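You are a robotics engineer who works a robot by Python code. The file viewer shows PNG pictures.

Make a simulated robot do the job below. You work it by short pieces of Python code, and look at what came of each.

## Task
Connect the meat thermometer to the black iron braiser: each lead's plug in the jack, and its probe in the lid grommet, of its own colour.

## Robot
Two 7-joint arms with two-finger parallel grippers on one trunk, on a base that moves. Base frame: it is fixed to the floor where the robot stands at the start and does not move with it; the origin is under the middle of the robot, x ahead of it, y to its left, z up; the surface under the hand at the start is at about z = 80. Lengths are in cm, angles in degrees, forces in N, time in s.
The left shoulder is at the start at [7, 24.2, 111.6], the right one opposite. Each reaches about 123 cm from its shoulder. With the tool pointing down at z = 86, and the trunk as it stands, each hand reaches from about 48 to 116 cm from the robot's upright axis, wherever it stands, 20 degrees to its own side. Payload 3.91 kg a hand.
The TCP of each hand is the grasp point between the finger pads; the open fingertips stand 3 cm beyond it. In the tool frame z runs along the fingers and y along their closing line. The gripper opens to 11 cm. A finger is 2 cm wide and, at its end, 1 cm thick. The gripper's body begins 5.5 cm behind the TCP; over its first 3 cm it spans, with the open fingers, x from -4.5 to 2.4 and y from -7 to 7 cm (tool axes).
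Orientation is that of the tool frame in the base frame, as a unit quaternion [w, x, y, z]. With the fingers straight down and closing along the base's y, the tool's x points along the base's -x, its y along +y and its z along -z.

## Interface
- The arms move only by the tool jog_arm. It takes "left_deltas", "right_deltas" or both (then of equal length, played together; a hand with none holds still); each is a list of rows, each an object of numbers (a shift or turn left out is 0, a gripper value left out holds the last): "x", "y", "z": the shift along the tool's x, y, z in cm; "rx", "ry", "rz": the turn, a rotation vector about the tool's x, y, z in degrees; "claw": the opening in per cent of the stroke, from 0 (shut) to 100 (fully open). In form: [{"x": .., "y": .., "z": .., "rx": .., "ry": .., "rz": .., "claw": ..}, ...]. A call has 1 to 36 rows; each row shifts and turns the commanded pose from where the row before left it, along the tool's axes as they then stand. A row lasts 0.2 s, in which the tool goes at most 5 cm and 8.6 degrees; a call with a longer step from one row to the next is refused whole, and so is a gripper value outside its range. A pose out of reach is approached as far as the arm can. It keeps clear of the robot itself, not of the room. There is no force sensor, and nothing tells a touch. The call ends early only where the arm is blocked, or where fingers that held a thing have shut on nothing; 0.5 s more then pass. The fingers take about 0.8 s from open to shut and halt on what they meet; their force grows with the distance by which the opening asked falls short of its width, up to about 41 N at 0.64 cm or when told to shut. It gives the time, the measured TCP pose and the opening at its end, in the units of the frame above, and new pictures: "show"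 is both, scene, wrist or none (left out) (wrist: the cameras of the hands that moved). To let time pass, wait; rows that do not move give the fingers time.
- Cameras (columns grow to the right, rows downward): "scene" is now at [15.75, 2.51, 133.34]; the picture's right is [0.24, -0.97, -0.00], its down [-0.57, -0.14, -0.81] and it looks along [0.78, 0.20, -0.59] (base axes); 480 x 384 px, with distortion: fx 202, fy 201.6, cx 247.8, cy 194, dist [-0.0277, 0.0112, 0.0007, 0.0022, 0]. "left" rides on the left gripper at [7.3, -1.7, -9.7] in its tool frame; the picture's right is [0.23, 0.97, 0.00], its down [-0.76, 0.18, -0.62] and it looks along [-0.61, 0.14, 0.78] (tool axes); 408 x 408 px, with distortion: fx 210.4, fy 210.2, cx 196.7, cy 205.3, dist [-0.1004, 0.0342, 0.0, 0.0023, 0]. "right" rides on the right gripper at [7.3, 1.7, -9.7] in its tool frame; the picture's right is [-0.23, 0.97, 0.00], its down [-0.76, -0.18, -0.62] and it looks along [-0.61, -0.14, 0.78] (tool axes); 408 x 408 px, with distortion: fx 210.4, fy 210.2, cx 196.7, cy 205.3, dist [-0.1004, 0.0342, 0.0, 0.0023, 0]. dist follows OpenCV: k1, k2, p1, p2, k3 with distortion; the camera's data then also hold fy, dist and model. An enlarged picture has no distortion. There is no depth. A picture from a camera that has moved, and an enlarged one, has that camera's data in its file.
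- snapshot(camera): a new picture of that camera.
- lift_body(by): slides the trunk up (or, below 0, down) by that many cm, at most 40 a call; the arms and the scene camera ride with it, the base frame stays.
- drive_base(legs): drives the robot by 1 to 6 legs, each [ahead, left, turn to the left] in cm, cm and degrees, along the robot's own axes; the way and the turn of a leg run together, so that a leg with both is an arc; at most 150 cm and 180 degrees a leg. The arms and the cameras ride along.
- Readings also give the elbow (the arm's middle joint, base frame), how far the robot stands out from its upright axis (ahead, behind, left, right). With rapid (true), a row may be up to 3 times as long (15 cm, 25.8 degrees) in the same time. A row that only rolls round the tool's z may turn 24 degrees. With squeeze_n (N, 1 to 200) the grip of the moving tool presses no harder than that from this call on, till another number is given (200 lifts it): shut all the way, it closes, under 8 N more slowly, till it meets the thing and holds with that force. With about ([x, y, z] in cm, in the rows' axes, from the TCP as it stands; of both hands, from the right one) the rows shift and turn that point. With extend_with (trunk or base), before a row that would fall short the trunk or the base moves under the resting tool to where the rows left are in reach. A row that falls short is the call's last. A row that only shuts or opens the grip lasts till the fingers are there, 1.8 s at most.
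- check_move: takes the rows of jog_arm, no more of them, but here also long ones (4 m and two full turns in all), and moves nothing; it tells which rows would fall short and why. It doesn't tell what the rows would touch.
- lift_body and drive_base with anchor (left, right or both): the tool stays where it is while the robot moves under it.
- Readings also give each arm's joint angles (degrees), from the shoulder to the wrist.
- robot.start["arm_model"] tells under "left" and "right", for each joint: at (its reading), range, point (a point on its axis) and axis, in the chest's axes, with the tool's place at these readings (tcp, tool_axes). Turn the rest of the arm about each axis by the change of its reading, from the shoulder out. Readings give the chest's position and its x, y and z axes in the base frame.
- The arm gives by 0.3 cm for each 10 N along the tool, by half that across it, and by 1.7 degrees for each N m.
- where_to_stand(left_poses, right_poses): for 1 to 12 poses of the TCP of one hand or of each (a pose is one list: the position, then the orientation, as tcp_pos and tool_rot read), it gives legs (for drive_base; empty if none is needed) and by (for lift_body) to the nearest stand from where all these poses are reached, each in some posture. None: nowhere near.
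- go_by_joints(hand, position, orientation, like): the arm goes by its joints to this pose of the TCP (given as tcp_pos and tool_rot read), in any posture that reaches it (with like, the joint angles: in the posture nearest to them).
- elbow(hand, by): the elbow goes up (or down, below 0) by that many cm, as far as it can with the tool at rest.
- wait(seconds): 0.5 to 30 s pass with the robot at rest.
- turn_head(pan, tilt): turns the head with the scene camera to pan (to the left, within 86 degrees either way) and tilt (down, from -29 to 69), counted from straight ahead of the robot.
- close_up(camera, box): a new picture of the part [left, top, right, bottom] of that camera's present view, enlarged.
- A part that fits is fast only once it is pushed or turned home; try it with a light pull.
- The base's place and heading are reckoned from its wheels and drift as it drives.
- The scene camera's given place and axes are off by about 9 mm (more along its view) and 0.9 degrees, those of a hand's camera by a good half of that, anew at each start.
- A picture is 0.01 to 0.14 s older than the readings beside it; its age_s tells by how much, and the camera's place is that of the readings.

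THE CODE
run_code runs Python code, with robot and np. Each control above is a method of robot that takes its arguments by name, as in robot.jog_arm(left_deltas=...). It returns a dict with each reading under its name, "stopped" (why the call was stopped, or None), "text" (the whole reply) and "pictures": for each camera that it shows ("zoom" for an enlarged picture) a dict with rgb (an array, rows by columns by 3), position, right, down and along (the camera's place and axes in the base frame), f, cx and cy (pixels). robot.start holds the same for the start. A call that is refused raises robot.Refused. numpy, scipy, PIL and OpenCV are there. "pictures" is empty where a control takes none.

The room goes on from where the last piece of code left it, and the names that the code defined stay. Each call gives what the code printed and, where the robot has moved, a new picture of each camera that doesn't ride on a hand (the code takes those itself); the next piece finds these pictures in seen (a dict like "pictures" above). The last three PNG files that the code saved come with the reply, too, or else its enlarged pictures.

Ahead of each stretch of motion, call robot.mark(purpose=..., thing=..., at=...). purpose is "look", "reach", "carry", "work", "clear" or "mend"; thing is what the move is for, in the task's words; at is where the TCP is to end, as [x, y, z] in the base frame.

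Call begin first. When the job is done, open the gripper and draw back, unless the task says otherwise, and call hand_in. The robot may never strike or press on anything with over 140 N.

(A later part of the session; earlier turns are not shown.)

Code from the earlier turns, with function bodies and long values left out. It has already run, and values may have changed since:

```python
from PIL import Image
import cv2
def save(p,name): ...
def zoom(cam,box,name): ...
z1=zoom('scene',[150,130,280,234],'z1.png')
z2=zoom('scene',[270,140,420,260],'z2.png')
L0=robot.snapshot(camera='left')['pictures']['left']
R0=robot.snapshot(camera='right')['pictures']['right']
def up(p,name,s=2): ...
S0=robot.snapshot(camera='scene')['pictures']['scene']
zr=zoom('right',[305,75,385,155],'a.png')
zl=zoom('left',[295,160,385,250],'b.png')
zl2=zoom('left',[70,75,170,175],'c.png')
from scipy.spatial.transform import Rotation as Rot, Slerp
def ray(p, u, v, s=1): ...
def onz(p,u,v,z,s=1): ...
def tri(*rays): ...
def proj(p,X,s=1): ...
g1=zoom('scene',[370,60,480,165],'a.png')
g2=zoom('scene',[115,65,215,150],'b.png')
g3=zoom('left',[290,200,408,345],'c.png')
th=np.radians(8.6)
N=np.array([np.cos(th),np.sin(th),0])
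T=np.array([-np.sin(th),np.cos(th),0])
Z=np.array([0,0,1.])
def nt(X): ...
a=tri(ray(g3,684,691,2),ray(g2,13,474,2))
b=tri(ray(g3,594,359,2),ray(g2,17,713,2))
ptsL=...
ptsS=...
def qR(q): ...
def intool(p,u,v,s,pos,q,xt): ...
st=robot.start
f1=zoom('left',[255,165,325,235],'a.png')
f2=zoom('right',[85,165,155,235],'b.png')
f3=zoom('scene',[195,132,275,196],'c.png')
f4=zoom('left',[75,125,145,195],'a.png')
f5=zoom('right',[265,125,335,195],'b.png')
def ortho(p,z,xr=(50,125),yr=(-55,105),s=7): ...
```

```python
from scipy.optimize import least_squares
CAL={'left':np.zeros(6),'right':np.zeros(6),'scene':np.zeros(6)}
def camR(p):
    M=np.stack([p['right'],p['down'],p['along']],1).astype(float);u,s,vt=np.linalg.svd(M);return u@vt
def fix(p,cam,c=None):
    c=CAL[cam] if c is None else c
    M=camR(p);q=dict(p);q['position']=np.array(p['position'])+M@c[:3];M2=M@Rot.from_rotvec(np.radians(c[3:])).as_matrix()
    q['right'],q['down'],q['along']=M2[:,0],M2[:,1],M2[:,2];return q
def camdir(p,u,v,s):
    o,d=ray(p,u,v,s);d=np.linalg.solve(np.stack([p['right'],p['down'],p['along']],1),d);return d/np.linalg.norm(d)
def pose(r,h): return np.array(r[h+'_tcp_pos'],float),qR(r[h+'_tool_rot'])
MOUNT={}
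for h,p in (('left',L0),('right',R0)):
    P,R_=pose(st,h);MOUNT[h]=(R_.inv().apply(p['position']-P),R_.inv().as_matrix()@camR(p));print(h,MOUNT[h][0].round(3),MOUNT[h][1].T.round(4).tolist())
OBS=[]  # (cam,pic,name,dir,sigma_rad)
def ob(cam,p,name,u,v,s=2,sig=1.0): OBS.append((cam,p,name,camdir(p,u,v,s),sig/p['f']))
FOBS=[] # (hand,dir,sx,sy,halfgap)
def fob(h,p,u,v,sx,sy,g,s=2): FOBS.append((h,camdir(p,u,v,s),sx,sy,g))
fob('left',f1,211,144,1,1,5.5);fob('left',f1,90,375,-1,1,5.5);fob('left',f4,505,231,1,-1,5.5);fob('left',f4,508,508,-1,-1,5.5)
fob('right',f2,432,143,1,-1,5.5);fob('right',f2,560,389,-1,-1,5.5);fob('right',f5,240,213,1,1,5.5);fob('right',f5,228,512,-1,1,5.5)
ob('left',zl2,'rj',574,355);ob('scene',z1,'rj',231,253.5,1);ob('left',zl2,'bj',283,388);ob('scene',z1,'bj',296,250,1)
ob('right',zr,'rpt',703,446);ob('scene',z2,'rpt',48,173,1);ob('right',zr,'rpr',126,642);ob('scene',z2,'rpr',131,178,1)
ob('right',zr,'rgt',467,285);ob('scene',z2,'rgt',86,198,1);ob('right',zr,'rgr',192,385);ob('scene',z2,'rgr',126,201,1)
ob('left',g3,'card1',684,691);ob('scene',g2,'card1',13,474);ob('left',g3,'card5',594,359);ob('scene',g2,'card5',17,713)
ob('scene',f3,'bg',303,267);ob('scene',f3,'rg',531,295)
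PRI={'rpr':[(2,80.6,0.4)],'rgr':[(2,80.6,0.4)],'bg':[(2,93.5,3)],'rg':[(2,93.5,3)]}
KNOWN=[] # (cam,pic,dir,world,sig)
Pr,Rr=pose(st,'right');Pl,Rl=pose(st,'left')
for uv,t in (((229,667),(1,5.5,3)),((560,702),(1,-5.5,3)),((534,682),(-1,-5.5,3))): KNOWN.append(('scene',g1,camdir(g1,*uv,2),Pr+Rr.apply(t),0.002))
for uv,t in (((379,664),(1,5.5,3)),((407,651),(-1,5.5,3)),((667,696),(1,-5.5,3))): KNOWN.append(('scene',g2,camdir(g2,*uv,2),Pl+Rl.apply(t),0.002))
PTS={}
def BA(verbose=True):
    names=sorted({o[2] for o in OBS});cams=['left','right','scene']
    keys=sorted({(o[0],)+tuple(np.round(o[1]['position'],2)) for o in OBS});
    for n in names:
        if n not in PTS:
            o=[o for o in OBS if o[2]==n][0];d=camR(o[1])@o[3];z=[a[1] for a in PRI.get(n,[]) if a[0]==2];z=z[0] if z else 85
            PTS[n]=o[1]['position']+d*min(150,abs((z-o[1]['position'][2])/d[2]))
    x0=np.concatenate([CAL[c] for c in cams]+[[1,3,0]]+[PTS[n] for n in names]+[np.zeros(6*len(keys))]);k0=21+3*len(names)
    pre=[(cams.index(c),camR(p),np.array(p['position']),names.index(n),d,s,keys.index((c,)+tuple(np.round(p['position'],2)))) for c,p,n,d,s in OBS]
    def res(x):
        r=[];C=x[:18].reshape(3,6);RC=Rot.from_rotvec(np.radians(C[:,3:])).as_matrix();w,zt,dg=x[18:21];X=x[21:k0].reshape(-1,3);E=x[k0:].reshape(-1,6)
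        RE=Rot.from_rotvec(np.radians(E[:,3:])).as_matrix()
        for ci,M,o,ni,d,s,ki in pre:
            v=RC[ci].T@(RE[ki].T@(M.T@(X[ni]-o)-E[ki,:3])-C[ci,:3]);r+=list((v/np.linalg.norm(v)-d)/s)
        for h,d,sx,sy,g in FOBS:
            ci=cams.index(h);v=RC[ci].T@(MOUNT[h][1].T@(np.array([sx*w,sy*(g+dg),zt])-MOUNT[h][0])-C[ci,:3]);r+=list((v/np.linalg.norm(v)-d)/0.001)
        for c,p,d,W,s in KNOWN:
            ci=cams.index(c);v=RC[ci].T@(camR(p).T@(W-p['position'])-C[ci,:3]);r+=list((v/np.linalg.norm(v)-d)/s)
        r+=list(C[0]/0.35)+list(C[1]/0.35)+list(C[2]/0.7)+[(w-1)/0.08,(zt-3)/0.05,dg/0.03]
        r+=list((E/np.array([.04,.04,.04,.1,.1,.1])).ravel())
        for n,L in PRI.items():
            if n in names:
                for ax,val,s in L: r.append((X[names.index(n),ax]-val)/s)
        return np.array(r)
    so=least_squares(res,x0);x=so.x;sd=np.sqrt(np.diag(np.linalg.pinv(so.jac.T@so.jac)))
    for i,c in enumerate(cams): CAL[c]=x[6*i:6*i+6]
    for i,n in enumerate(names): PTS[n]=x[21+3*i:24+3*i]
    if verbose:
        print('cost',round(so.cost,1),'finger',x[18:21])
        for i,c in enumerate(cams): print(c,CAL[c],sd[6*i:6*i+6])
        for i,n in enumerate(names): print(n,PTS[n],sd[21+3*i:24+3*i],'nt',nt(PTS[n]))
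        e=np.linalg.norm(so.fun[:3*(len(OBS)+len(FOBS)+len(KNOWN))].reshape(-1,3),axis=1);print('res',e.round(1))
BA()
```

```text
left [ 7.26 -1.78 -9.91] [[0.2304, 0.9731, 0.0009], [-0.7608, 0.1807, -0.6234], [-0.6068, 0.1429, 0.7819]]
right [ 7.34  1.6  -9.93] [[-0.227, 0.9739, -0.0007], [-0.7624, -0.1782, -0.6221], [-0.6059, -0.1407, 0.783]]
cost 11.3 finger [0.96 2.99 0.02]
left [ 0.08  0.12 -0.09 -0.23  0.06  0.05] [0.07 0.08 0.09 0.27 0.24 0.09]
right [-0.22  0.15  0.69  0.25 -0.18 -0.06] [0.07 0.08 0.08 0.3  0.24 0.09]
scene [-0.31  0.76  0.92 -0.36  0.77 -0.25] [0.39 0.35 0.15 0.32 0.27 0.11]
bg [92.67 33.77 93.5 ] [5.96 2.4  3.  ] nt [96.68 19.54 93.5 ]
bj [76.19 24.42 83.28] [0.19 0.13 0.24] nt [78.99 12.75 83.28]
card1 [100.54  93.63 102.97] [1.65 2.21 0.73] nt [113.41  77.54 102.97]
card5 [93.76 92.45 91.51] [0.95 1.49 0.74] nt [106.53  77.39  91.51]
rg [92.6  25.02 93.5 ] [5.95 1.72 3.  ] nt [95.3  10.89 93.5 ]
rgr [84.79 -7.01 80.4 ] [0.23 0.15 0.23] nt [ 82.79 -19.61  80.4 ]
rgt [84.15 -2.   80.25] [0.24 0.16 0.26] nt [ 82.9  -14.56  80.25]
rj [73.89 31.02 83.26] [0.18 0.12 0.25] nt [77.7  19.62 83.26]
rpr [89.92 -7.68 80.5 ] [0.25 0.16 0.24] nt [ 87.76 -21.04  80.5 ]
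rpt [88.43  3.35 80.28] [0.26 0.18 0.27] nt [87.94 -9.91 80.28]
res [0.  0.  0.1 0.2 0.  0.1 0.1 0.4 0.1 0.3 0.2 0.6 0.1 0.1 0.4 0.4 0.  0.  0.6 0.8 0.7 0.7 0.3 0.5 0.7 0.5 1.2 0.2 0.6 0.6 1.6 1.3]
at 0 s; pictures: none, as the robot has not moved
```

```python
AM=robot.start['arm_model']; last=dict(robot.start)
def fk(h,q,r=None):
    r=last if r is None else r
    m=AM[h];Rm=np.eye(3);t=np.zeros(3);pts=[]
    for i in range(7):
        p=np.array(m['point'][i]);a=np.array(m['axis'][i]);pts.append(Rm@p+t)
        Ri=Rot.from_rotvec(a/np.linalg.norm(a)*np.radians(q[i]-m['at'][i])).as_matrix()
        t=t+Rm@(p-Ri@p);Rm=Rm@Ri
    C=np.array(r['chest axes']).T;c=np.array(r['chest position'])
    return C@(Rm@np.array(m['tcp'])+t)+c,Rot.from_matrix(C@Rm@np.array(m['tool_axes']).T),np.array(pts)@C.T+c
def ik(h,P,R_,q0):
    rg=np.array(AM[h]['range']);q0=np.clip(q0,rg[:,0]+.01,rg[:,1]-.01)
    def f(q):
        p,r,_=fk(h,q);return np.concatenate([p-P,np.degrees((r*R_.inv()).as_rotvec())*0.5,(q-q0)*0.01])
    s=least_squares(f,q0,bounds=(rg[:,0],rg[:,1]));return s.x,np.linalg.norm(s.fun[:6])
def az(a): return np.array([np.cos(np.radians(a)),np.sin(np.radians(a)),0])
def frame(x,z): return Rot.from_matrix(np.stack([x,np.cross(z,x),z],1))
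def Rgrasp(pin_az,a=45):
    s,c=np.sin(np.radians(a)),np.cos(np.radians(a));d=az(pin_az);return frame(d*s+Z*c,d*c-Z*s)
def Rins(h_az,a=45):
    s,c=np.sin(np.radians(a)),np.cos(np.radians(a));d=az(h_az);return frame(-Z*s-d*c,d*s-Z*c)
def path(way,vmax=4.0,wmax=7.5,ease=True,nmin=2):
    # way: list of (P,R); smooth curve through them
    from scipy.interpolate import PchipInterpolator
    from scipy.spatial.transform import RotationSpline
    P=np.array([w[0] for w in way]);Rs=Rot.concatenate([w[1] for w in way])
    d=[max(np.linalg.norm(P[i+1]-P[i])/vmax,np.degrees((Rs[i].inv()*Rs[i+1]).magnitude())/wmax,1e-3) for i in range(len(P)-1)]
    u=np.r_[0,np.cumsum(d)];fp=PchipInterpolator(u,P);fr=Slerp(u,Rs)
    uu=np.linspace(0,u[-1],400);pp=fp(uu);rr=fr(uu)
    c=np.r_[0,np.cumsum(np.maximum(np.linalg.norm(np.diff(pp,axis=0),axis=1)/vmax,np.degrees((rr[:-1].inv()*rr[1:]).magnitude())/wmax)+1e-9)]
    n=nmin
    while True:
        w=np.ones(n)
        if ease:
            i=np.arange(n);w=np.minimum(1,np.minimum((i+1)/2.5,(n-i)/3))
        if w.sum()>=c[-1]:break
        n+=1
    us=np.interp(np.cumsum(w)/w.sum()*c[-1],c,uu);us=np.clip(us,0,u[-1])
    return [(fp(x),fr(x)) for x in us]
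def rows(start,poses,claw=None):
    out=[];P,R_=start
    for i,(p,r) in enumerate(poses):
        d=R_.inv().apply(p-P);w=np.degrees((R_.inv()*r).as_rotvec())
        o=dict(zip(('x','y','z','rx','ry','rz'),map(float,np.r_[d,w])))
        if claw is not None: o['claw']=float(claw[i] if hasattr(claw,'__len__') else claw)
        out.append(o);P,R_=p,r
    return out
def sim(h,poses,q=None,every=4):
    q=np.array(last[h+'_joint angles'],float) if q is None else q
    for i,(p,r) in enumerate(poses):
        q,e=ik(h,p,r,q)
        if i%every==0 or i==len(poses)-1: pts=fk(h,q)[2];print(i,p,q.round(0),'err %.2f'%e,'elb',pts[3].round(0),'wr',pts[5].round(0))
    return q
print(fk('right',last['right_joint angles'])[0],fk('left',last['left_joint angles'])[0])
Rg=Rgrasp(97.5)
corner=PTS['rgt']-az(97.5)*3.1;corner[2]=80
G=corner-Rg.apply([-1,0,3]);print(G)
ps=path([pose(last,'right'),(G+Z*8,Rg)]);q=sim('right',ps);q=sim('right',path([ps[-1],(G,Rg)]),q)
Ri=Rins(85);I=PTS['rj']+Z*1.85-Ri.apply([-1,0,3])
ps2=path([(G,Rg),(G+Z*10,Rg),(G+[0,15,12],Rg*Rot.from_euler('z',90,degrees=True)),(I+Z*6,Ri),(I,Ri)]);q=sim('right',ps2,q)
print(robot.check_move(right_deltas=rows(pose(last,'right'),[(G+Z*8,Rg),(G,Rg),(G+Z*10,Rg),(G+[0,15,12],Rg*Rot.from_euler('z',90,degrees=True)),(I+Z*6,Ri),(I,Ri)]))['text'])
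```

```text
[ 76.02 -29.29 112.75] [ 67.79  40.07 112.53]
[84.73 -6.47 82.83]
0 [ 77.2  -28.53 111.29] [  84.   47.  -61.   99.  -88.  115. -126.] err 0.00 elb [ 46. -62. 109.] wr [ 78. -29. 130.]
4 [ 79.43 -21.98 105.22] [  79.   42.  -61.   94.  -81.  108. -101.] err 0.00 elb [ 49. -58. 105.] wr [ 82. -26. 124.]
8 [ 81.79 -15.09  98.82] [ 72.  38. -59.  90. -77.  96. -78.] err 0.00 elb [ 50. -55. 100.] wr [ 86. -24. 115.]
12 [84.15 -8.2  92.43] [ 66.  35. -58.  88. -77.  81. -57.] err 0.00 elb [ 50. -53.  94.] wr [ 87. -21. 107.]
14 [84.73 -6.47 90.83] [ 64.  34. -58.  88. -78.  76. -52.] err 0.00 elb [ 50. -52.  93.] wr [ 86. -20. 104.]
0 [84.73 -6.47 89.37] [ 63.  34. -58.  88. -78.  76. -53.] err 0.00 elb [ 50. -52.  92.] wr [ 86. -20. 103.]
3 [84.73 -6.47 82.83] [ 60.  34. -59.  86. -80.  73. -56.] err 0.00 elb [ 48. -52.  89.] wr [ 86. -20.  96.]
0 [84.73 -6.47 84.38] [ 60.  34. -59.  87. -79.  74. -55.] err 0.00 elb [ 49. -52.  90.] wr [ 86. -20.  98.]
4 [84.73 -6.02 93.4 ] [ 66.  34. -58.  89. -77.  77. -39.] err 0.00 elb [ 50. -52.  94.] wr [ 86. -19. 107.]
8 [84.73 -1.86 94.34] [ 68.  31. -61.  88. -77.  75.  -7.] err 0.00 elb [ 52. -50.  96.] wr [ 86. -15. 108.]
12 [84.73  4.39 94.76] [ 71.  27. -65.  86. -77.  72.  24.] err 0.00 elb [ 55. -46.  97.] wr [ 86.  -9. 108.]
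16 [84.49 10.28 94.82] [ 73.  23. -68.  85. -78.  68.  56.] err 0.00 elb [ 56. -42.  98.] wr [ 86.  -3. 108.]
20 [81.13 17.55 94.6 ] [ 74.  19. -71.  88. -83.  61.  92.] err 0.00 elb [ 57. -39.  98.] wr [ 82.   4. 108.]
24 [76.41 24.58 93.96] [ 74.  15. -75.  92. -91.  56. 132.] err 0.00 elb [ 58. -35.  98.] wr [ 76.  11. 107.]
28 [73.68 28.16 92.72] [ 74.  13. -76.  94. -99.  56. 168.] err 0.00 elb [ 59. -33.  98.] wr [ 73.  15. 106.]
31 [73.65 28.2  86.53] [  71.   13.  -78.   93. -102.   53.  170.] err 0.00 elb [ 58. -33.  95.] wr [ 72.  15. 100.]
every row is in reach
at 0 s; pictures: scene
```

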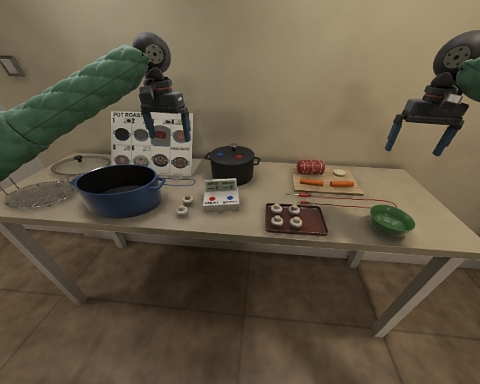

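```python
def ik_e(h,P,R_,q0,ez,lift):
    r=dict(last);r['chest position']=np.array(last['chest position'])+Z*lift
    def f(q):
        p,rr,pts=fk(h,q,r);return np.concatenate([p-P,np.degrees((rr*R_.inv()).as_rotvec())*0.5,[(pts[3][2]-ez)*0.05],(q-q0)*0.0005])
    s=least_squares(f,q0);pts=fk(h,s.x,r)[2];return s.x.round(0),round(np.linalg.norm(s.fun[:6]),2),pts[3].round(0),pts[5].round(0)
def tcp_ins(J,R_,c=1.85): return J+Z*c-R_.apply([-1,0,3])
for lift in (0,20):
  for ez in (95+lift*.6,110+lift*.6):
    print('lift',lift,'ez',ez)
    print(' Rg',*ik_e('right',G,Rg,np.array([60,34,-59,86,-80,73,-56.]),ez,lift))
    for hh in (45,85,100):
        R_=Rins(hh);print(' Rj',hh,*ik_e('right',tcp_ins(PTS['rj'],R_),R_,np.array([71,13,-78,93,-102,53,170.]),ez,lift))
    for hh in (60,100):
        R_=Rins(hh);print(' Rlid',hh,*ik_e('right',tcp_ins(PTS['rg'],R_),R_,np.array([71,13,-78,93,-102,53,170.]),ez,lift))
    R_=Rgrasp(98);print(' Lg',*ik_e('left',np.array([83,80,83.]),R_,np.array([60,60,-57,80,95,-100,-40.]),ez,lift))
    for hh in (-60,0):
        R_=Rins(hh);print(' Lj',hh,*ik_e('left',tcp_ins(PTS['bj'],R_),R_,np.array([60,40,-57,100,95,-50,-40.]),ez,lift))
t1=zoom('scene',[185,165,265,229],'a.png'); up(t1,'a.png',2)
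```

```text
lift 0 ez 95.0
 Rg [ 67.  36. -72.  86. -71.  66. -58.] 0.0 [ 50. -54.  95.] [ 86. -20.  96.]
 Rj 45 [  72.   10.  -83.  102. -140.   65.  230.] 0.0 [ 58. -30.  95.] [ 62.  20. 100.]
 Rj 85 [  71.   13.  -79.   93. -101.   53.  170.] 0.0 [ 58. -33.  95.] [ 72.  15. 100.]
 Rj 100 [ 71.  11. -78.  87. -86.  58. 147.] 0.0 [ 58. -31.  95.] [ 77.  15. 100.]
 Rlid 60 [  70.    8.  -61.   79. -116.   65.  181.] 0.0 [ 58. -29.  95.] [ 84.  11. 110.]
 Rlid 100 [ 70.  -0. -48.  58. -95.  84. 128.] 0.0 [ 59. -21.  95.] [ 95.   9. 110.]
 Lg [  55.   56.  -49.   69.   24. -102.  -83.] 0.0 [35. 68. 95.] [85. 67. 96.]
 Lj -60 [ 49.  62. -53. 113.  87. -54. -20.] 0.0 [30. 70. 95.] [ 68.  38. 100.]
 Lj 0 [ 57.  57. -65. 126.  33. -77.  66.] 0.0 [35. 68. 95.] [ 60.  24. 100.]
lift 0 ez 110.0
 Rg [  89.   37. -105.   86.  -46.   50.  -70.] 0.0 [ 52. -54. 110.] [ 86. -20.  96.]
 Rj 45 [  89.    9. -102.  102. -134.   53.  246.] 0.0 [ 61. -29. 110.] [ 62.  20. 100.]
 Rj 85 [  89.   13. -101.   93.  -86.   34.  172.] 0.0 [ 61. -33. 110.] [ 72.  15. 100.]
 Rj 100 [  89.   11. -101.   87.  -63.   39.  140.] 0.0 [ 61. -31. 110.] [ 77.  15. 100.]
 Rlid 60 [ 88.  13. -89.  79. -98.  46. 188.] 0.0 [ 61. -33. 110.] [ 84.  11. 110.]
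 Rlid 100 [ 88.   7. -88.  58. -56.  63. 122.] 0.0 [ 61. -28. 110.] [ 95.   9. 110.]
 Lg [  89.   61. -106.   69.   53.  -89.  -68.] 0.0 [ 37.  70. 110.] [85. 67. 96.]
 Lj -60 [  88.   66. -101.  113.   99.  -36.  -21.] 0.0 [ 32.  72. 110.] [ 68.  38. 100.]
 Lj 0 [  89.   59. -103.  126.   36.  -67.   82.] 0.0 [ 38.  68. 110.] [ 60.  24. 100.]
lift 20 ez 107.0
 Rg [ 58.  32. -76.  75. -72.  58. -72.] 0.0 [ 48. -50. 107.] [ 86. -20.  96.]
 Rj 45 [  63.    9.  -93.   92. -152.   52.  234.] 0.0 [ 55. -29. 107.] [ 62.  20. 100.]
 Rj 85 [  63.   12.  -88.   84. -103.   40.  161.] 0.0 [ 55. -31. 107.] [ 72.  15. 100.]
 Rj 100 [ 63.   9. -86.  77. -86.  48. 135.] 0.0 [ 55. -30. 107.] [ 77.  15. 100.]
 Rlid 60 [  61.    9.  -69.   74. -119.   51.  177.] 0.0 [ 55. -29. 107.] [ 84.  11. 110.]
 Rlid 100 [ 61.  -1. -52.  52. -97.  75. 116.] 0.0 [ 55. -21. 107.] [ 95.   9. 110.]
 Lg [ 46.  48. -48.  56.  19. -88. -77.] 0.0 [ 36.  63. 107.] [85. 67. 96.]
 Lj -60 [ 37.  57. -56. 104.  82. -43. -30.] 0.0 [ 28.  68. 107.] [ 68.  38. 100.]
 Lj 0 [ 44.  53. -71. 116.  15. -65.  72.] 0.0 [ 32.  65. 107.] [ 60.  24. 100.]
lift 20 ez 122.0
 Rg [  80.   30. -115.   75.  -35.   41.  -88.] 0.0 [ 55. -49. 122.] [ 86. -20.  96.]
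 Rj 45 [  81.    5. -115.   92. -151.   42.  259.] 0.0 [ 60. -25. 122.] [ 62.  20. 100.]
 Rj 85 [  81.    8. -114.   84.  -84.   20.  164.] 0.0 [ 60. -28. 122.] [ 72.  15. 100.]
 Rj 100 [  81.    6. -114.   77.  -52.   29.  123.] 0.0 [ 60. -27. 122.] [ 77.  15. 100.]
 Rlid 60 [  80.   11.  -99.   74. -102.   32.  188.] 0.0 [ 60. -31. 122.] [ 84.  11. 110.]
 Rlid 100 [ 80.   4. -99.  52. -48.  54. 109.] 0.0 [ 60. -25. 122.] [ 95.   9. 110.]
 Lg [  77.   52. -113.   56.   56.  -75.  -60.] 0.0 [ 42.  65. 122.] [85. 67. 96.]
 Lj -60 [  73.   60. -103.  104.   97.  -22.  -30.] 0.0 [ 35.  69. 122.] [ 68.  38. 100.]
 Lj 0 [  76.   53. -111.  116.   16.  -59.   95.] 0.0 [ 41.  65. 122.] [ 60.  24. 100.]
at 0 s; pictures: a.png
```

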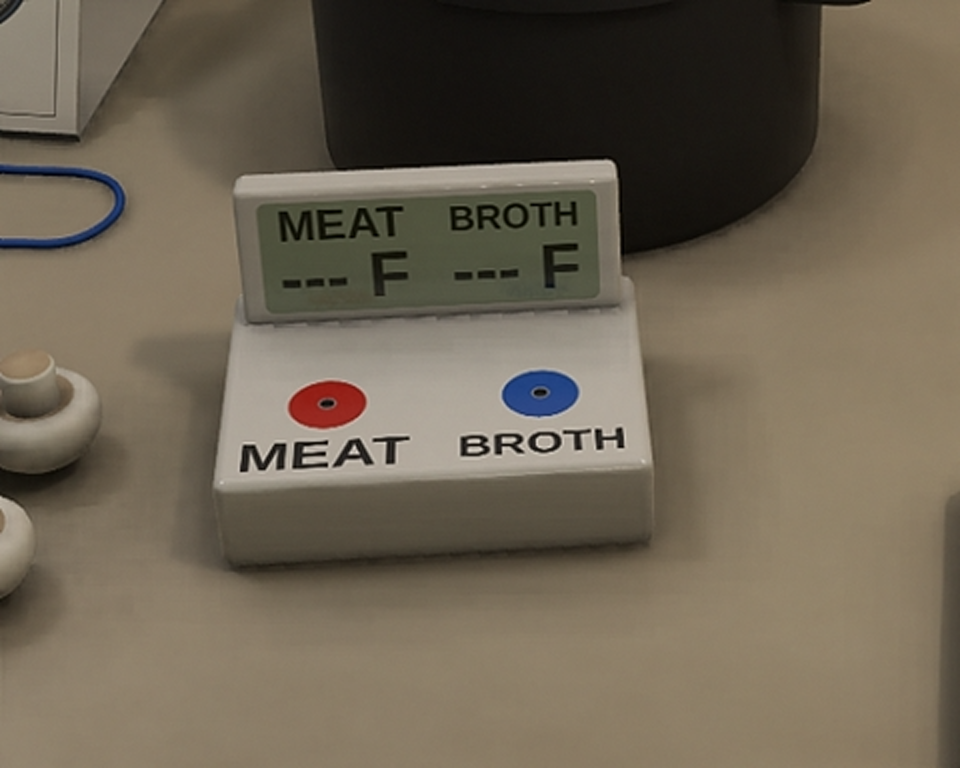

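```python
def show(r,h):
    P,R_=pose(r,h);print('t',r['time'],'stopped',r['stopped'],h,P,'gap',r[h+'_finger_gap'],'q',r[h+'_joint angles'],'elb',r[h+'_elbow'])
CMD={}
def go(h,way,claw=None,vmax=4.0,wmax=7.5,start=None,nmin=2,**kw):
    global last
    s=CMD.get(h,pose(last,h)) if start is None else start
    ps=path([s]+list(way),vmax,wmax,nmin=nmin)
    if isinstance(claw,tuple): claw=np.interp(np.arange(1,len(ps)+1),[0,max(1,len(ps)*0.7)],claw)
    rw=rows(s,ps,claw)
    for i in range(0,len(rw),36):
        r=robot.jog_arm(**{h+'_deltas':rw[i:i+36]},**kw);last=r
        if r['stopped']: print(r['text']);CMD.pop(h,None);break
    else: CMD[h]=way[-1]
    show(r,h);P,R_=pose(r,h);print(' rows',len(rw),'err',P-way[-1][0],np.degrees((R_*way[-1][1].inv()).as_rotvec()))
    return r
ob('scene',t1,'rj',327,403);ob('scene',t1,'bj',540,392.5)
ob('scene',t1,'dispTL',238,180,sig=2);ob('left',zl2,'dispTL',737,714,sig=2)
robot.mark(purpose='reach',thing='red plug',at=[float(x) for x in G])
last=robot.lift_body(by=18,anchor='both');print(last['text'])
r=go('right',[(G+Z*7,Rg)],claw=(100,26))
R1=robot.snapshot(camera='right')['pictures']['right'];up(R1,'a.png')
uv=proj(fix(R1,'right'),PTS['rgt']*.5+PTS['rgr']*.5)[0];print(uv)
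r1=zoom('right',[int(uv[0]-55),int(uv[1]-55),int(uv[0]+55),int(uv[1]+55)],'b.png');up(r1,'b.png')
```

```text
time: 3.2
left_tcp_pos: [68.89, 40.23, 111.6]
left_tool_rot: [-0.001, 0.001, 1.0, -0.001]
left_finger_gap: 10.99
left_joint angles: [69.4, 66.5, -62.8, 114.3, 85.7, -100.5, 45.4]
left_elbow: [30.52, 72.55, 122.24]
right_tcp_pos: [76.98, -29.19, 111.89]
right_tool_rot: [0.0, 0.0, 1.0, -0.001]
right_finger_gap: 11.0
right_joint angles: [73.4, 51.6, -65.5, 105.3, -97.5, 103.3, -129.4]
right_elbow: [42.39, -64.47, 120.46]
trunk travel left (down, up): [-74.1, 19.9]
robot x, y, heading: [0.21, 0.27, 0.2]
stands out: [83.3, 27.0, 81.9, 73.9]
chest position: [1.19, 0.18, 129.27]
chest axes: [[1.0, 0.0, -0.0089], [0.0, 1.0, -0.0008], [0.0089, 0.0008, 1.0]]
head pan, tilt: [14.2, 35.6]
t 7.2 stopped None right [84.62 -6.54 90.07] gap 2.87 q [52.4, 32.3, -58.1, 83.8, -83.5, 70.3, -61.8] elb [45.56, -50.44, 102.18]
 rows 15 err [-0.11 -0.07  0.24] [ 0.09  0.05 -0.19]
[212.59 192.42]
at 7 s; pictures: scene, a.png, b.png
```

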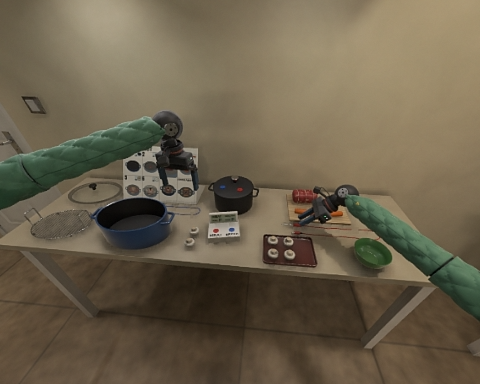

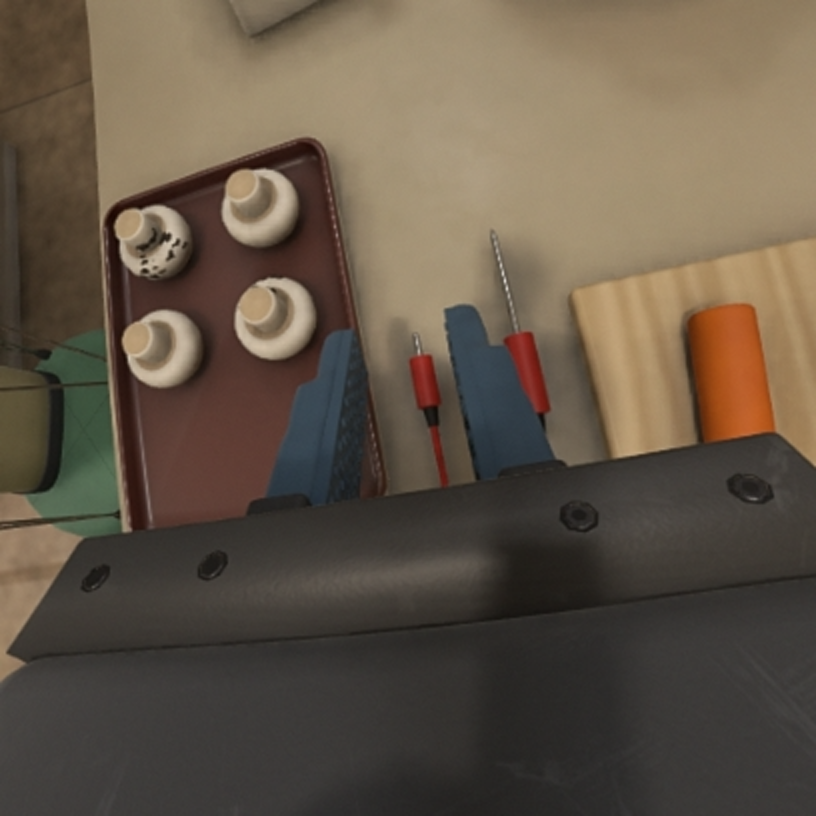

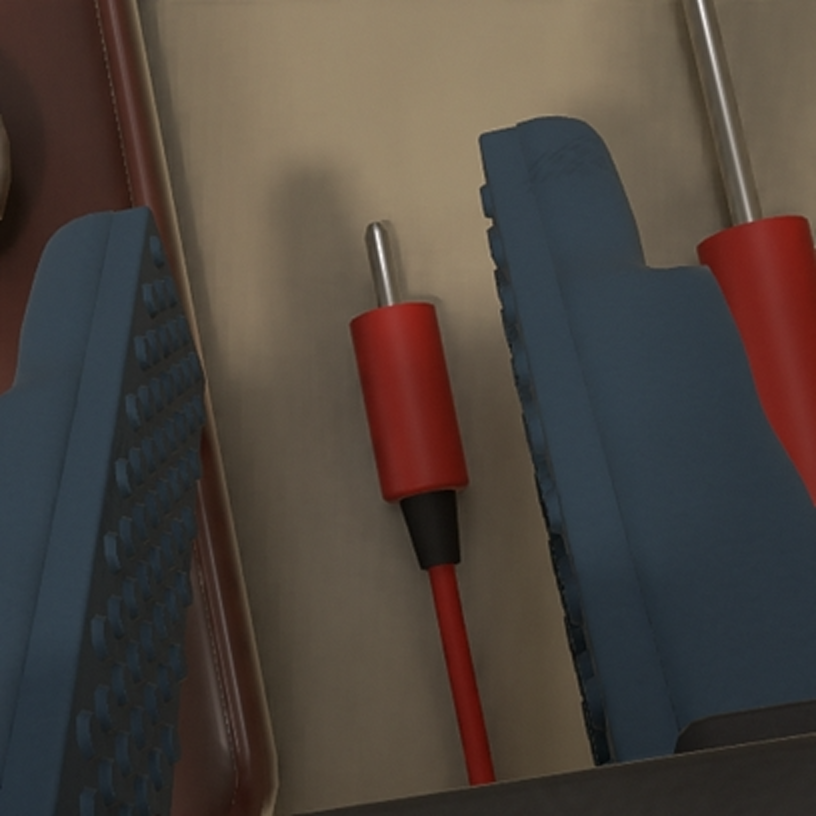

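```python
def zat(cam,X,half,name,s=2):
    p=robot.snapshot(camera=cam)['pictures'][cam];uv=proj(fix(p,cam),X)[0];H,W=p['rgb'].shape[:2];hx=half*W/H
    u=np.clip(uv[0],hx,W-hx);v=np.clip(uv[1],half,H-half)
    z=zoom(cam,[int(u-hx),int(v-half),int(u+hx),int(v+half)],name);up(z,name,s);print(name,'pred',proj(fix(z,cam),X,s)[0],'f',z['f']);return z
ob('right',r1,'rgt',375,221);ob('right',r1,'rgr',441,567)
fob('right',r1,149,206,1,-1,1.435);fob('right',r1,479,134,1,1,1.435);fob('right',r1,206,378,-1,-1,1.435)
r2=zat('right',PTS['rpt'],34,'a.png')
s2=zat('scene',[94,29.5,93],32,'b.png')
s3=zat('scene',[75,28,84],32,'c.png')
```

```text
a.png pred [409.8  421.24] f 1174.4
b.png pred [492.43 396.5 ] f 1205.0
c.png pred [483.85 389.04] f 1201.8
at 7 s; pictures: a.png, b.png, c.png
```

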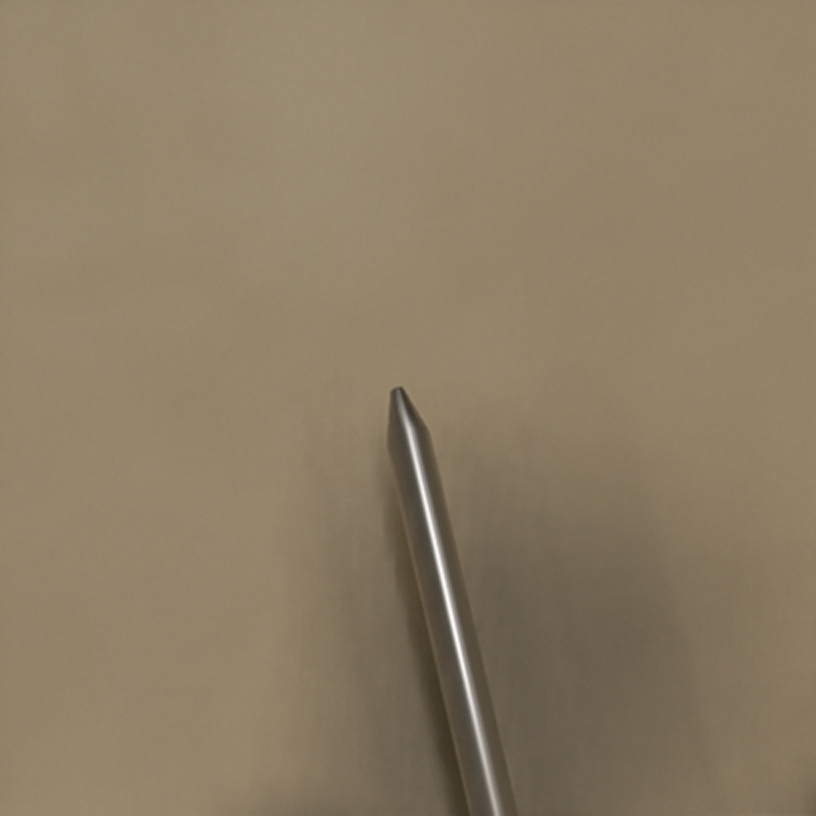

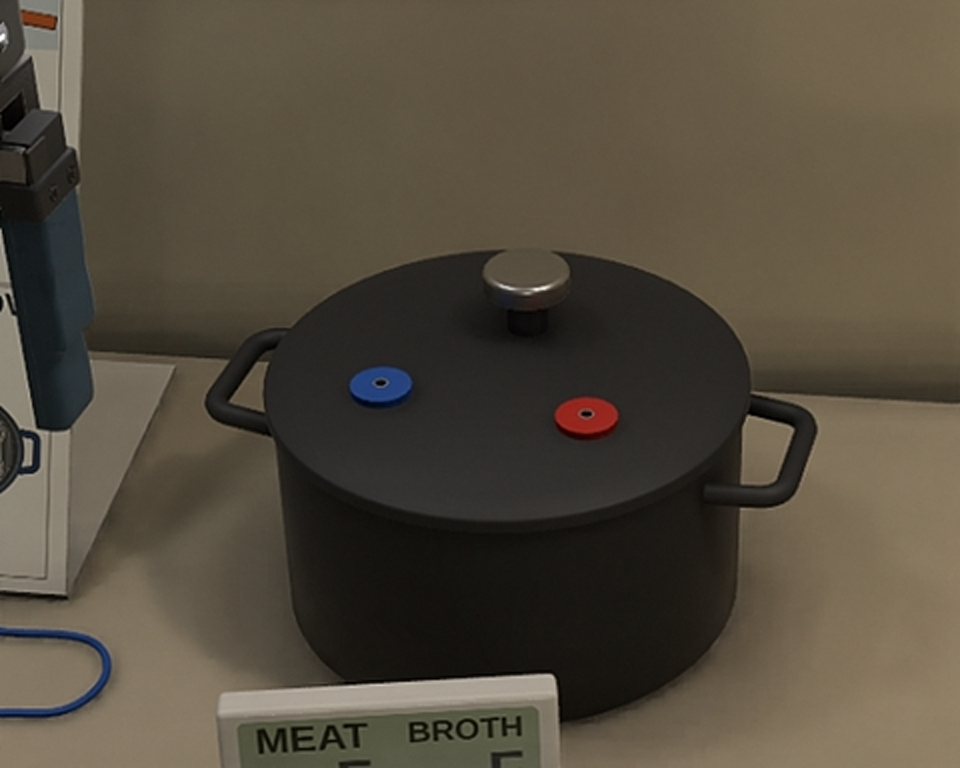

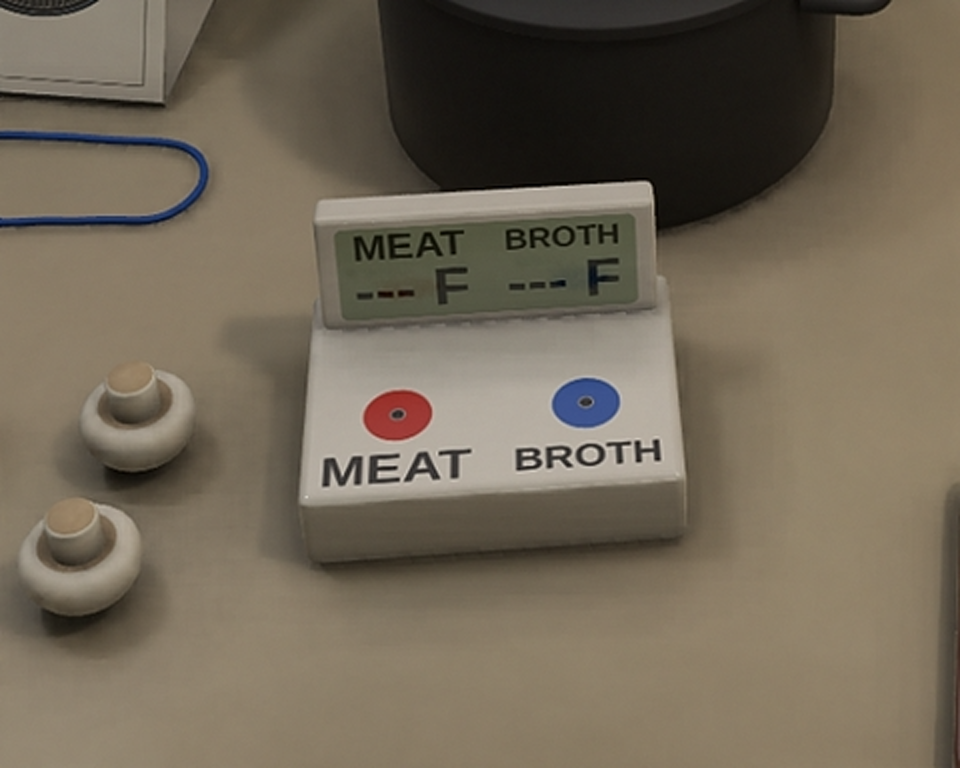

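```python
ob('right',r2,'rpt',397,387);ob('scene',s2,'bg',380.5,382.5);ob('scene',s2,'rg',586,413.5);ob('scene',s3,'rj',397.5,414);ob('scene',s3,'bj',585.5,401.5)
PRI={'rpr':[(2,80.6,1)],'rgr':[(2,80.6,1)]}
BA()
c=fix(r1,'right');zc=(PTS['rgt'][2]+PTS['rgr'][2])/2
for n,uv in dict(tip=(375,221),fl=(350,322),fr=(435,307),bl=(384,499),br=(469,485),rel=(441,567),pl=(372,280),pr=(394,276)).items(): print(n,onz(c,*uv,zc,2),nt(onz(c,*uv,zc,2)))
for z in (80.5,81,81.5,82): print('tray',z,nt(onz(c,170,200,z,2)),nt(onz(c,240,560,z,2)),nt(onz(fix(zr,'right'),400,177,z,2)),nt(onz(fix(zr,'right'),200,256,z,2)))
```

```text
cost 15.9 finger [0.96 2.98 0.06]
left [ 0.06  0.15 -0.23 -0.23  0.13  0.06] [0.07 0.08 0.05 0.26 0.23 0.09]
right [-0.28  0.16  0.55  0.15  0.01 -0.01] [0.04 0.06 0.05 0.19 0.14 0.07]
scene [-0.44  1.    1.03 -0.11  0.84 -0.23] [0.37 0.28 0.13 0.25 0.25 0.11]
bg [94.89 34.78 92.53] [0.71 0.32 0.44] nt [99.02 20.2  92.53]
bj [76.1  24.48 83.48] [0.17 0.1  0.19] nt [78.91 12.82 83.48]
card1 [100.18  93.3  103.29] [1.54 2.07 0.67] nt [113.    77.27 103.29]
card5 [93.42 92.08 91.92] [0.88 1.39 0.67] nt [106.13  77.07  91.92]
dispTL [79.68 36.16 87.8 ] [0.23 0.13 0.27] nt [84.19 23.84 87.8 ]
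rg [95.02 25.84 92.41] [0.71 0.24 0.44] nt [97.82 11.34 92.41]
rgr [84.84 -6.77 80.4 ] [0.06 0.06 0.15] nt [ 82.88 -19.38  80.4 ]
rgt [84.12 -1.78 80.4 ] [0.06 0.08 0.16] nt [ 82.91 -14.34  80.4 ]
rj [73.79 31.06 83.49] [0.16 0.1  0.19] nt [77.61 19.68 83.49]
rpr [89.94 -7.47 80.61] [0.14 0.12 0.24] nt [ 87.81 -20.84  80.61]
rpt [88.38  3.54 80.5 ] [0.07 0.13 0.19] nt [87.91 -9.72 80.5 ]
res [0.  0.1 0.2 0.1 0.2 0.3 0.2 0.5 0.4 0.2 0.2 0.8 0.1 0.1 0.3 0.4 0.  0.  0.2 0.2 0.5 0.3 0.2 0.1 0.1 0.  0.  0.2 0.2 0.6 0.9 0.7 0.7 0.5 0.6 0.6 0.8 0.9 0.5
 0.5 1.4 0.1 0.6 0.8 1.5 1.2]
tip [84.11 -1.74 80.4 ] [ 82.91 -14.3   80.4 ]
fl [83.7  -3.18 80.4 ] [ 82.28 -15.66  80.4 ]
fr [84.91 -3.05 80.4 ] [ 83.5  -15.71  80.4 ]
bl [84.08 -5.74 80.4 ] [ 82.28 -18.25  80.4 ]
br [85.28 -5.6  80.4 ] [ 83.48 -18.29  80.4 ]
rel [84.84 -6.73 80.4 ] [ 82.88 -19.34  80.4 ]
pl [84.04 -2.59 80.4 ] [ 82.7  -15.13  80.4 ]
pr [84.35 -2.56 80.4 ] [ 83.02 -15.14  80.4 ]
tray 80.5 [ 80.05 -13.33  80.5 ] [ 80.13 -18.7   80.5 ] [ 80.41 -15.77  80.5 ] [ 80.45 -19.28  80.5 ]
tray 81 [ 80.14 -13.51  81.  ] [ 80.22 -18.76  81.  ] [ 80.22 -16.04  81.  ] [ 80.26 -19.51  81.  ]
tray 81.5 [ 80.23 -13.69  81.5 ] [ 80.31 -18.81  81.5 ] [ 80.03 -16.31  81.5 ] [ 80.07 -19.74  81.5 ]
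tray 82 [ 80.33 -13.87  82.  ] [ 80.4  -18.86  82.  ] [ 79.84 -16.59  82.  ] [ 79.88 -19.97  82.  ]
at 7 s; pictures: none, as the robot has not moved
```

```python
def W(n,t,z): return N*n+T*t+Z*z
def now():
    global last
    r=robot.snapshot(camera='scene');
    if 'left_tcp_pos' in r: last=r
    return r
r=now();print(r.keys());show(last,'right')
Rg=Rgrasp(98.3);G=W(82.9,-17.45,80.0)-Rg.apply([-0.96,0,2.98])
r=go('right',[(G,Rg)],claw=(26,21),vmax=2.0,start=pose(last,'right'))
r3=zat('right',W(82.9,-17,80.5),62,'a.png')
s4=zat('scene',W(82.9,-17,82),24,'b.png')
```

```text
dict_keys(['stopped', 'text', 'taken', 'pictures'])
t 7.2 stopped None right [84.62 -6.54 90.07] gap 2.87 q [52.4, 32.3, -58.1, 83.8, -83.5, 70.3, -61.8] elb [45.56, -50.44, 102.18]
t 8.9 stopped None right [84.7  -6.26 82.95] gap 2.26 q [49.5, 30.2, -59.2, 78.4, -84.0, 68.3, -68.3] elb [45.12, -48.75, 99.54]
 rows 6 err [-0.08  0.01  0.16] [ 0.06 -0.04  0.29]
a.png pred [412.63 417.48] f 673.8
b.png pred [486.15 384.46] f 1605.9
at 9 s; pictures: scene, a.png, b.png
```

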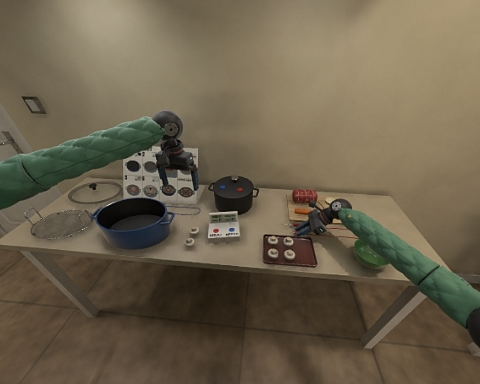

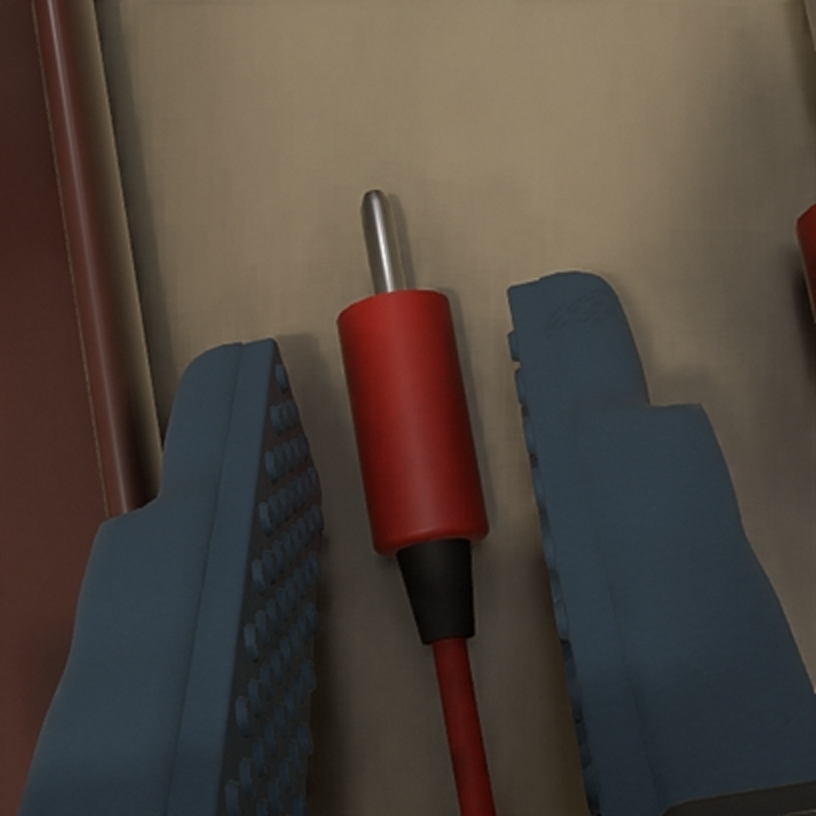

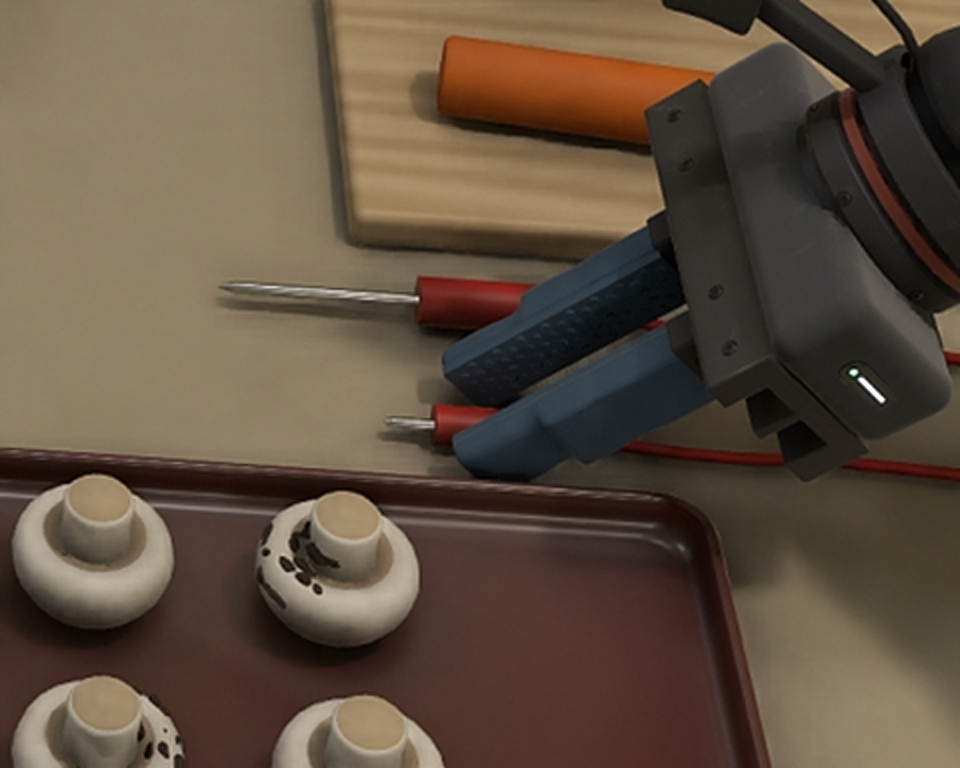

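```python
ob('right',r3,'rgt',372,190);ob('right',r3,'rgr',449,640);ob('scene',s4,'rgt',385,421,sig=1.5);ob('scene',s4,'rpt',219,286,sig=1.5)
Pr,Rr=pose(last,'right')
KNOWN.append(('scene',s4,camdir(s4,442,371,2),Pr+Rr.apply((.96,1.19,2.98)),0.0015));KNOWN.append(('scene',s4,camdir(s4,452,437,2),Pr+Rr.apply((.96,-1.19,2.98)),0.0015))
BA()
print('corner',nt(Pr+Rr.apply((-.96,0,2.98))))
for z in (80,80.2,80.4,80.6,80.8):
    print(z,[round(np.linalg.norm(onz(fix(p,'right'),*a,z,2)-onz(fix(p,'right'),*b,z,2)),3) for p,a,b in ((r1,(375,221),(441,567)),(r3,(372,190),(449,640)),(zr,(467,285),(192,385)))])
# mount as seen in this picture
print(Rr.inv().apply(r3['position']-Pr))
```

```text
cost 17.7 finger [0.96 2.97 0.07]
left [ 0.07  0.13 -0.24 -0.31  0.08  0.04] [0.07 0.07 0.05 0.24 0.22 0.09]
right [-0.28  0.16  0.54  0.12  0.   -0.01] [0.04 0.05 0.05 0.17 0.13 0.07]
scene [-0.44  1.22  1.09  0.11  0.88 -0.29] [0.37 0.19 0.12 0.15 0.24 0.1 ]
bg [94.92 34.74 92.57] [0.71 0.31 0.43] nt [99.05 20.16 92.57]
bj [76.16 24.44 83.47] [0.16 0.09 0.18] nt [78.96 12.77 83.47]
card1 [100.18  93.25 103.34] [1.53 2.06 0.66] nt [113.    77.22 103.34]
card5 [93.44 92.01 91.95] [0.88 1.38 0.66] nt [106.15  77.01  91.95]
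dispTL [79.75 36.14 87.78] [0.22 0.13 0.27] nt [84.25 23.8  87.78]
rg [95.07 25.81 92.45] [0.71 0.24 0.43] nt [97.86 11.3  92.45]
rgr [84.85 -6.78 80.44] [0.04 0.05 0.13] nt [ 82.88 -19.39  80.44]
rgt [84.11 -1.83 80.45] [0.04 0.06 0.12] nt [ 82.9  -14.39  80.45]
rj [73.86 31.03 83.46] [0.15 0.09 0.19] nt [77.67 19.63 83.46]
rpr [89.92 -7.51 80.69] [0.13 0.11 0.22] nt [ 87.79 -20.87  80.69]
rpt [88.36  3.48 80.58] [0.05 0.09 0.14] nt [87.89 -9.78 80.58]
res [0.1 0.2 0.2 0.1 0.2 0.2 0.2 0.4 0.3 0.3 0.1 0.9 0.1 0.1 0.3 0.3 0.  0.1 0.2 0.1 0.5 0.3 0.6 0.2 0.1 0.  0.1 0.1 0.3 0.5 0.3 0.1 0.1 0.7 0.9 0.7 0.6 0.4 0.6
 0.6 0.8 0.9 0.5 0.5 1.4 0.2 0.4 0.7 1.5 1.2 0.6 1. ]
corner [ 82.81 -17.42  80.17]
80 [np.float64(5.137), np.float64(5.144), np.float64(5.045)]
80.2 [np.float64(5.089), np.float64(5.072), np.float64(5.021)]
80.4 [np.float64(5.042), np.float64(5.0), np.float64(4.997)]
80.6 [np.float64(4.995), np.float64(4.929), np.float64(4.972)]
80.8 [np.float64(4.947), np.float64(4.857), np.float64(4.948)]
[ 7.11  1.68 -9.73]
at 9 s; pictures: none, as the robot has not moved
```

```python
c=robot.check_move(right_deltas=[{'x':0.0}]);print(c)
for i in range(3):
    s=robot.snapshot(camera='right');p=s['pictures']['right'];print(s['text'],s['taken'],p['position'],p['along'].tolist())
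p=robot.snapshot(camera='left')['pictures']['left'];Pl,Rl=pose(last,'left');print(Pl,p['position'],Rl.inv().apply(p['position']-Pl))
print((Rr.inv().as_matrix()@camR(r3)).T.round(4).tolist());print(last['text'])
print(r1['position'], Rgrasp(97.5).inv().apply(r1['position']-np.array([84.62,-6.54,90.07])))
```

```text
{'stopped': None, 'text': 'every row is in reach', 'every row is in reach': '', 'pictures': {}}
taken  [86.63 -7.85 94.86] [-0.156, 0.1044, -0.9822]
taken  [86.63 -7.85 94.86] [-0.156, 0.1044, -0.9822]
taken  [86.63 -7.85 94.86] [-0.156, 0.1044, -0.9822]
[ 68.8   40.11 111.72] [ 61.46  38.52 121.59] [ 7.36 -1.62 -9.85]
[[-0.2272, 0.9738, -0.0023], [-0.7626, -0.1794, -0.6215], [-0.6057, -0.1395, 0.7834]]
time: 8.9
left_tcp_pos: [68.8, 40.11, 111.72]
left_tool_rot: [-0.001, 0.001, 1.0, -0.001]
left_finger_gap: 10.99
left_joint angles: [69.5, 66.5, -62.8, 114.4, 85.7, -100.6, 45.6]
left_elbow: [30.72, 72.18, 122.35]
right_tcp_pos: [84.7, -6.26, 82.95]
right_tool_rot: [-0.29, 0.602, 0.7, 0.25]
right_finger_gap: 2.26
right_joint angles: [49.5, 30.2, -59.2, 78.4, -84.0, 68.3, -68.3]
right_elbow: [45.12, -48.75, 99.54]
right joints allow a turn about the tool's z of: [240.0, -100.0]
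trunk travel left (down, up): [-74.1, 19.9]
robot x, y, heading: [0.21, 0.27, 0.2]
stands out: [93.3, 27.0, 82.0, 58.5]
chest position: [1.14, 0.23, 129.4]
chest axes: [[1.0, 0.0, -0.0091], [0.0, 1.0, -0.002], [0.0091, 0.002, 1.0]]
head pan, tilt: [14.2, 35.6]
[ 86.59  -8.03 102.19] [ 7.34  1.76 -9.8 ]
at 9 s; pictures: scene
```

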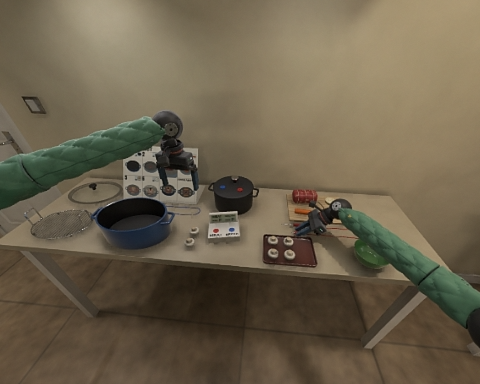

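```python
for h,sg in (('left',-1),('right',1)):
    al=np.array([-0.6062,-sg*0.1415,0.7826]);al/=np.linalg.norm(al);ri=np.array([-sg*0.1415,0.6062,0]);ri/=np.linalg.norm(ri)
    MOUNT[h]=(np.array([7.3,sg*1.7,-9.73]),np.stack([ri,np.cross(al,ri),al],1))
def tp(p,h):
    R_=Rot.from_matrix(camR(p)@MOUNT[h][1].T);return np.array(p['position'])-R_.apply(MOUNT[h][0]),R_
def cur(h): return tp(robot.snapshot(camera=h)['pictures'][h],h)
KNOWN.clear()
Pr,Rr=tp(R0,'right');Pl,Rl=tp(L0,'left');print(Pr,Pl,Rr.as_quat().round(4).tolist(),Rl.as_quat().round(4).tolist())
for uv,t in (((229,667),(.96,5.56,2.98)),((560,702),(.96,-5.56,2.98)),((534,682),(-.96,-5.56,2.98))): KNOWN.append(('scene',g1,camdir(g1,*uv,2),Pr+Rr.apply(t),0.002))
for uv,t in (((379,664),(.96,5.56,2.98)),((407,651),(-.96,5.56,2.98)),((667,696),(.96,-5.56,2.98))): KNOWN.append(('scene',g2,camdir(g2,*uv,2),Pl+Rl.apply(t),0.002))
Pr,Rr=tp(r3,'right')
KNOWN.append(('scene',s4,camdir(s4,442,371,2),Pr+Rr.apply((.96,1.19,2.98)),0.0015));KNOWN.append(('scene',s4,camdir(s4,452,437,2),Pr+Rr.apply((.96,-1.19,2.98)),0.0015))
BA()
print('now',Pr,'target',G,np.degrees((Rr*Rg.inv()).as_rotvec()),'corner',nt(Pr+Rr.apply((-.96,0,2.98))));print('before',tp(r1,'right')[0])
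```

```text
[ 76.92 -29.31 112.13] [ 68.74  40.21 111.85] [-0.0002, 1.0, -0.0006, -0.0002] [-0.0006, 1.0, -0.0003, -0.0004]
cost 14.5 finger [0.96 2.99 0.06]
left [-0.03  0.29 -0.34 -0.19  0.18 -0.09] [0.07 0.07 0.05 0.24 0.22 0.09]
right [-0.36  0.27  0.39  0.17 -0.02 -0.01] [0.04 0.05 0.05 0.17 0.13 0.07]
scene [-0.34  0.87  0.87 -0.08  0.86 -0.23] [0.37 0.19 0.12 0.15 0.24 0.1 ]
bg [95.04 34.7  92.64] [0.71 0.32 0.43] nt [99.16 20.1  92.64]
bj [76.21 24.38 83.58] [0.16 0.09 0.18] nt [78.99 12.71 83.58]
card1 [ 99.35  92.25 103.76] [1.48 1.99 0.64] nt [112.03  76.36 103.76]
card5 [92.97 91.43 92.36] [0.86 1.36 0.65] nt [105.59  76.5   92.36]
dispTL [79.77 36.09 87.91] [0.22 0.13 0.27] nt [84.27 23.76 87.91]
rg [95.18 25.75 92.52] [0.71 0.24 0.43] nt [97.96 11.22 92.52]
rgr [84.77 -6.88 80.6 ] [0.04 0.05 0.13] nt [ 82.79 -19.48  80.6 ]
rgt [84.04 -1.93 80.6 ] [0.04 0.06 0.12] nt [ 82.81 -14.48  80.6 ]
rj [73.87 30.97 83.6 ] [0.15 0.09 0.19] nt [77.67 19.58 83.6 ]
rpr [89.85 -7.61 80.83] [0.13 0.11 0.22] nt [ 87.7  -20.96  80.83]
rpt [88.29  3.38 80.72] [0.05 0.09 0.14] nt [87.8  -9.86 80.72]
res [0.  0.2 0.1 0.2 0.2 0.1 0.2 0.5 0.3 0.3 0.1 1.  0.1 0.2 0.2 0.2 0.  0.  0.2 0.1 0.4 0.3 0.6 0.2 0.1 0.  0.  0.1 0.2 0.5 0.3 0.1 0.2 0.6 0.8 0.6 0.8 0.4 0.7
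 0.6 0.8 0.8 0.6 0.5 0.9 0.1 0.4 0.7 1.  0.6 0.7 0.5]
now [84.72 -6.38 82.82] target [84.78 -6.27 82.79] [ 0.11 -0.14  0.19] corner [ 82.83 -17.54  80.03]
before [84.67 -6.56 90.15]
at 9 s; pictures: none, as the robot has not moved
```

```python
last=robot.jog_arm(right_deltas=[{'claw':0}]);show(last,'right')
r4=zat('right',W(82.9,-17,80.5),62,'a.png');print(tp(r4,'right')[0])
```

```text
t 9.7 stopped None right [84.73 -6.3  82.94] gap 1.07 q [49.5, 30.2, -59.2, 78.3, -83.9, 68.4, -68.3] elb [45.12, -48.75, 99.54]
a.png pred [414.71 416.86] f 674.2
[84.82 -6.27 82.95]
at 10 s; pictures: scene, a.png
```

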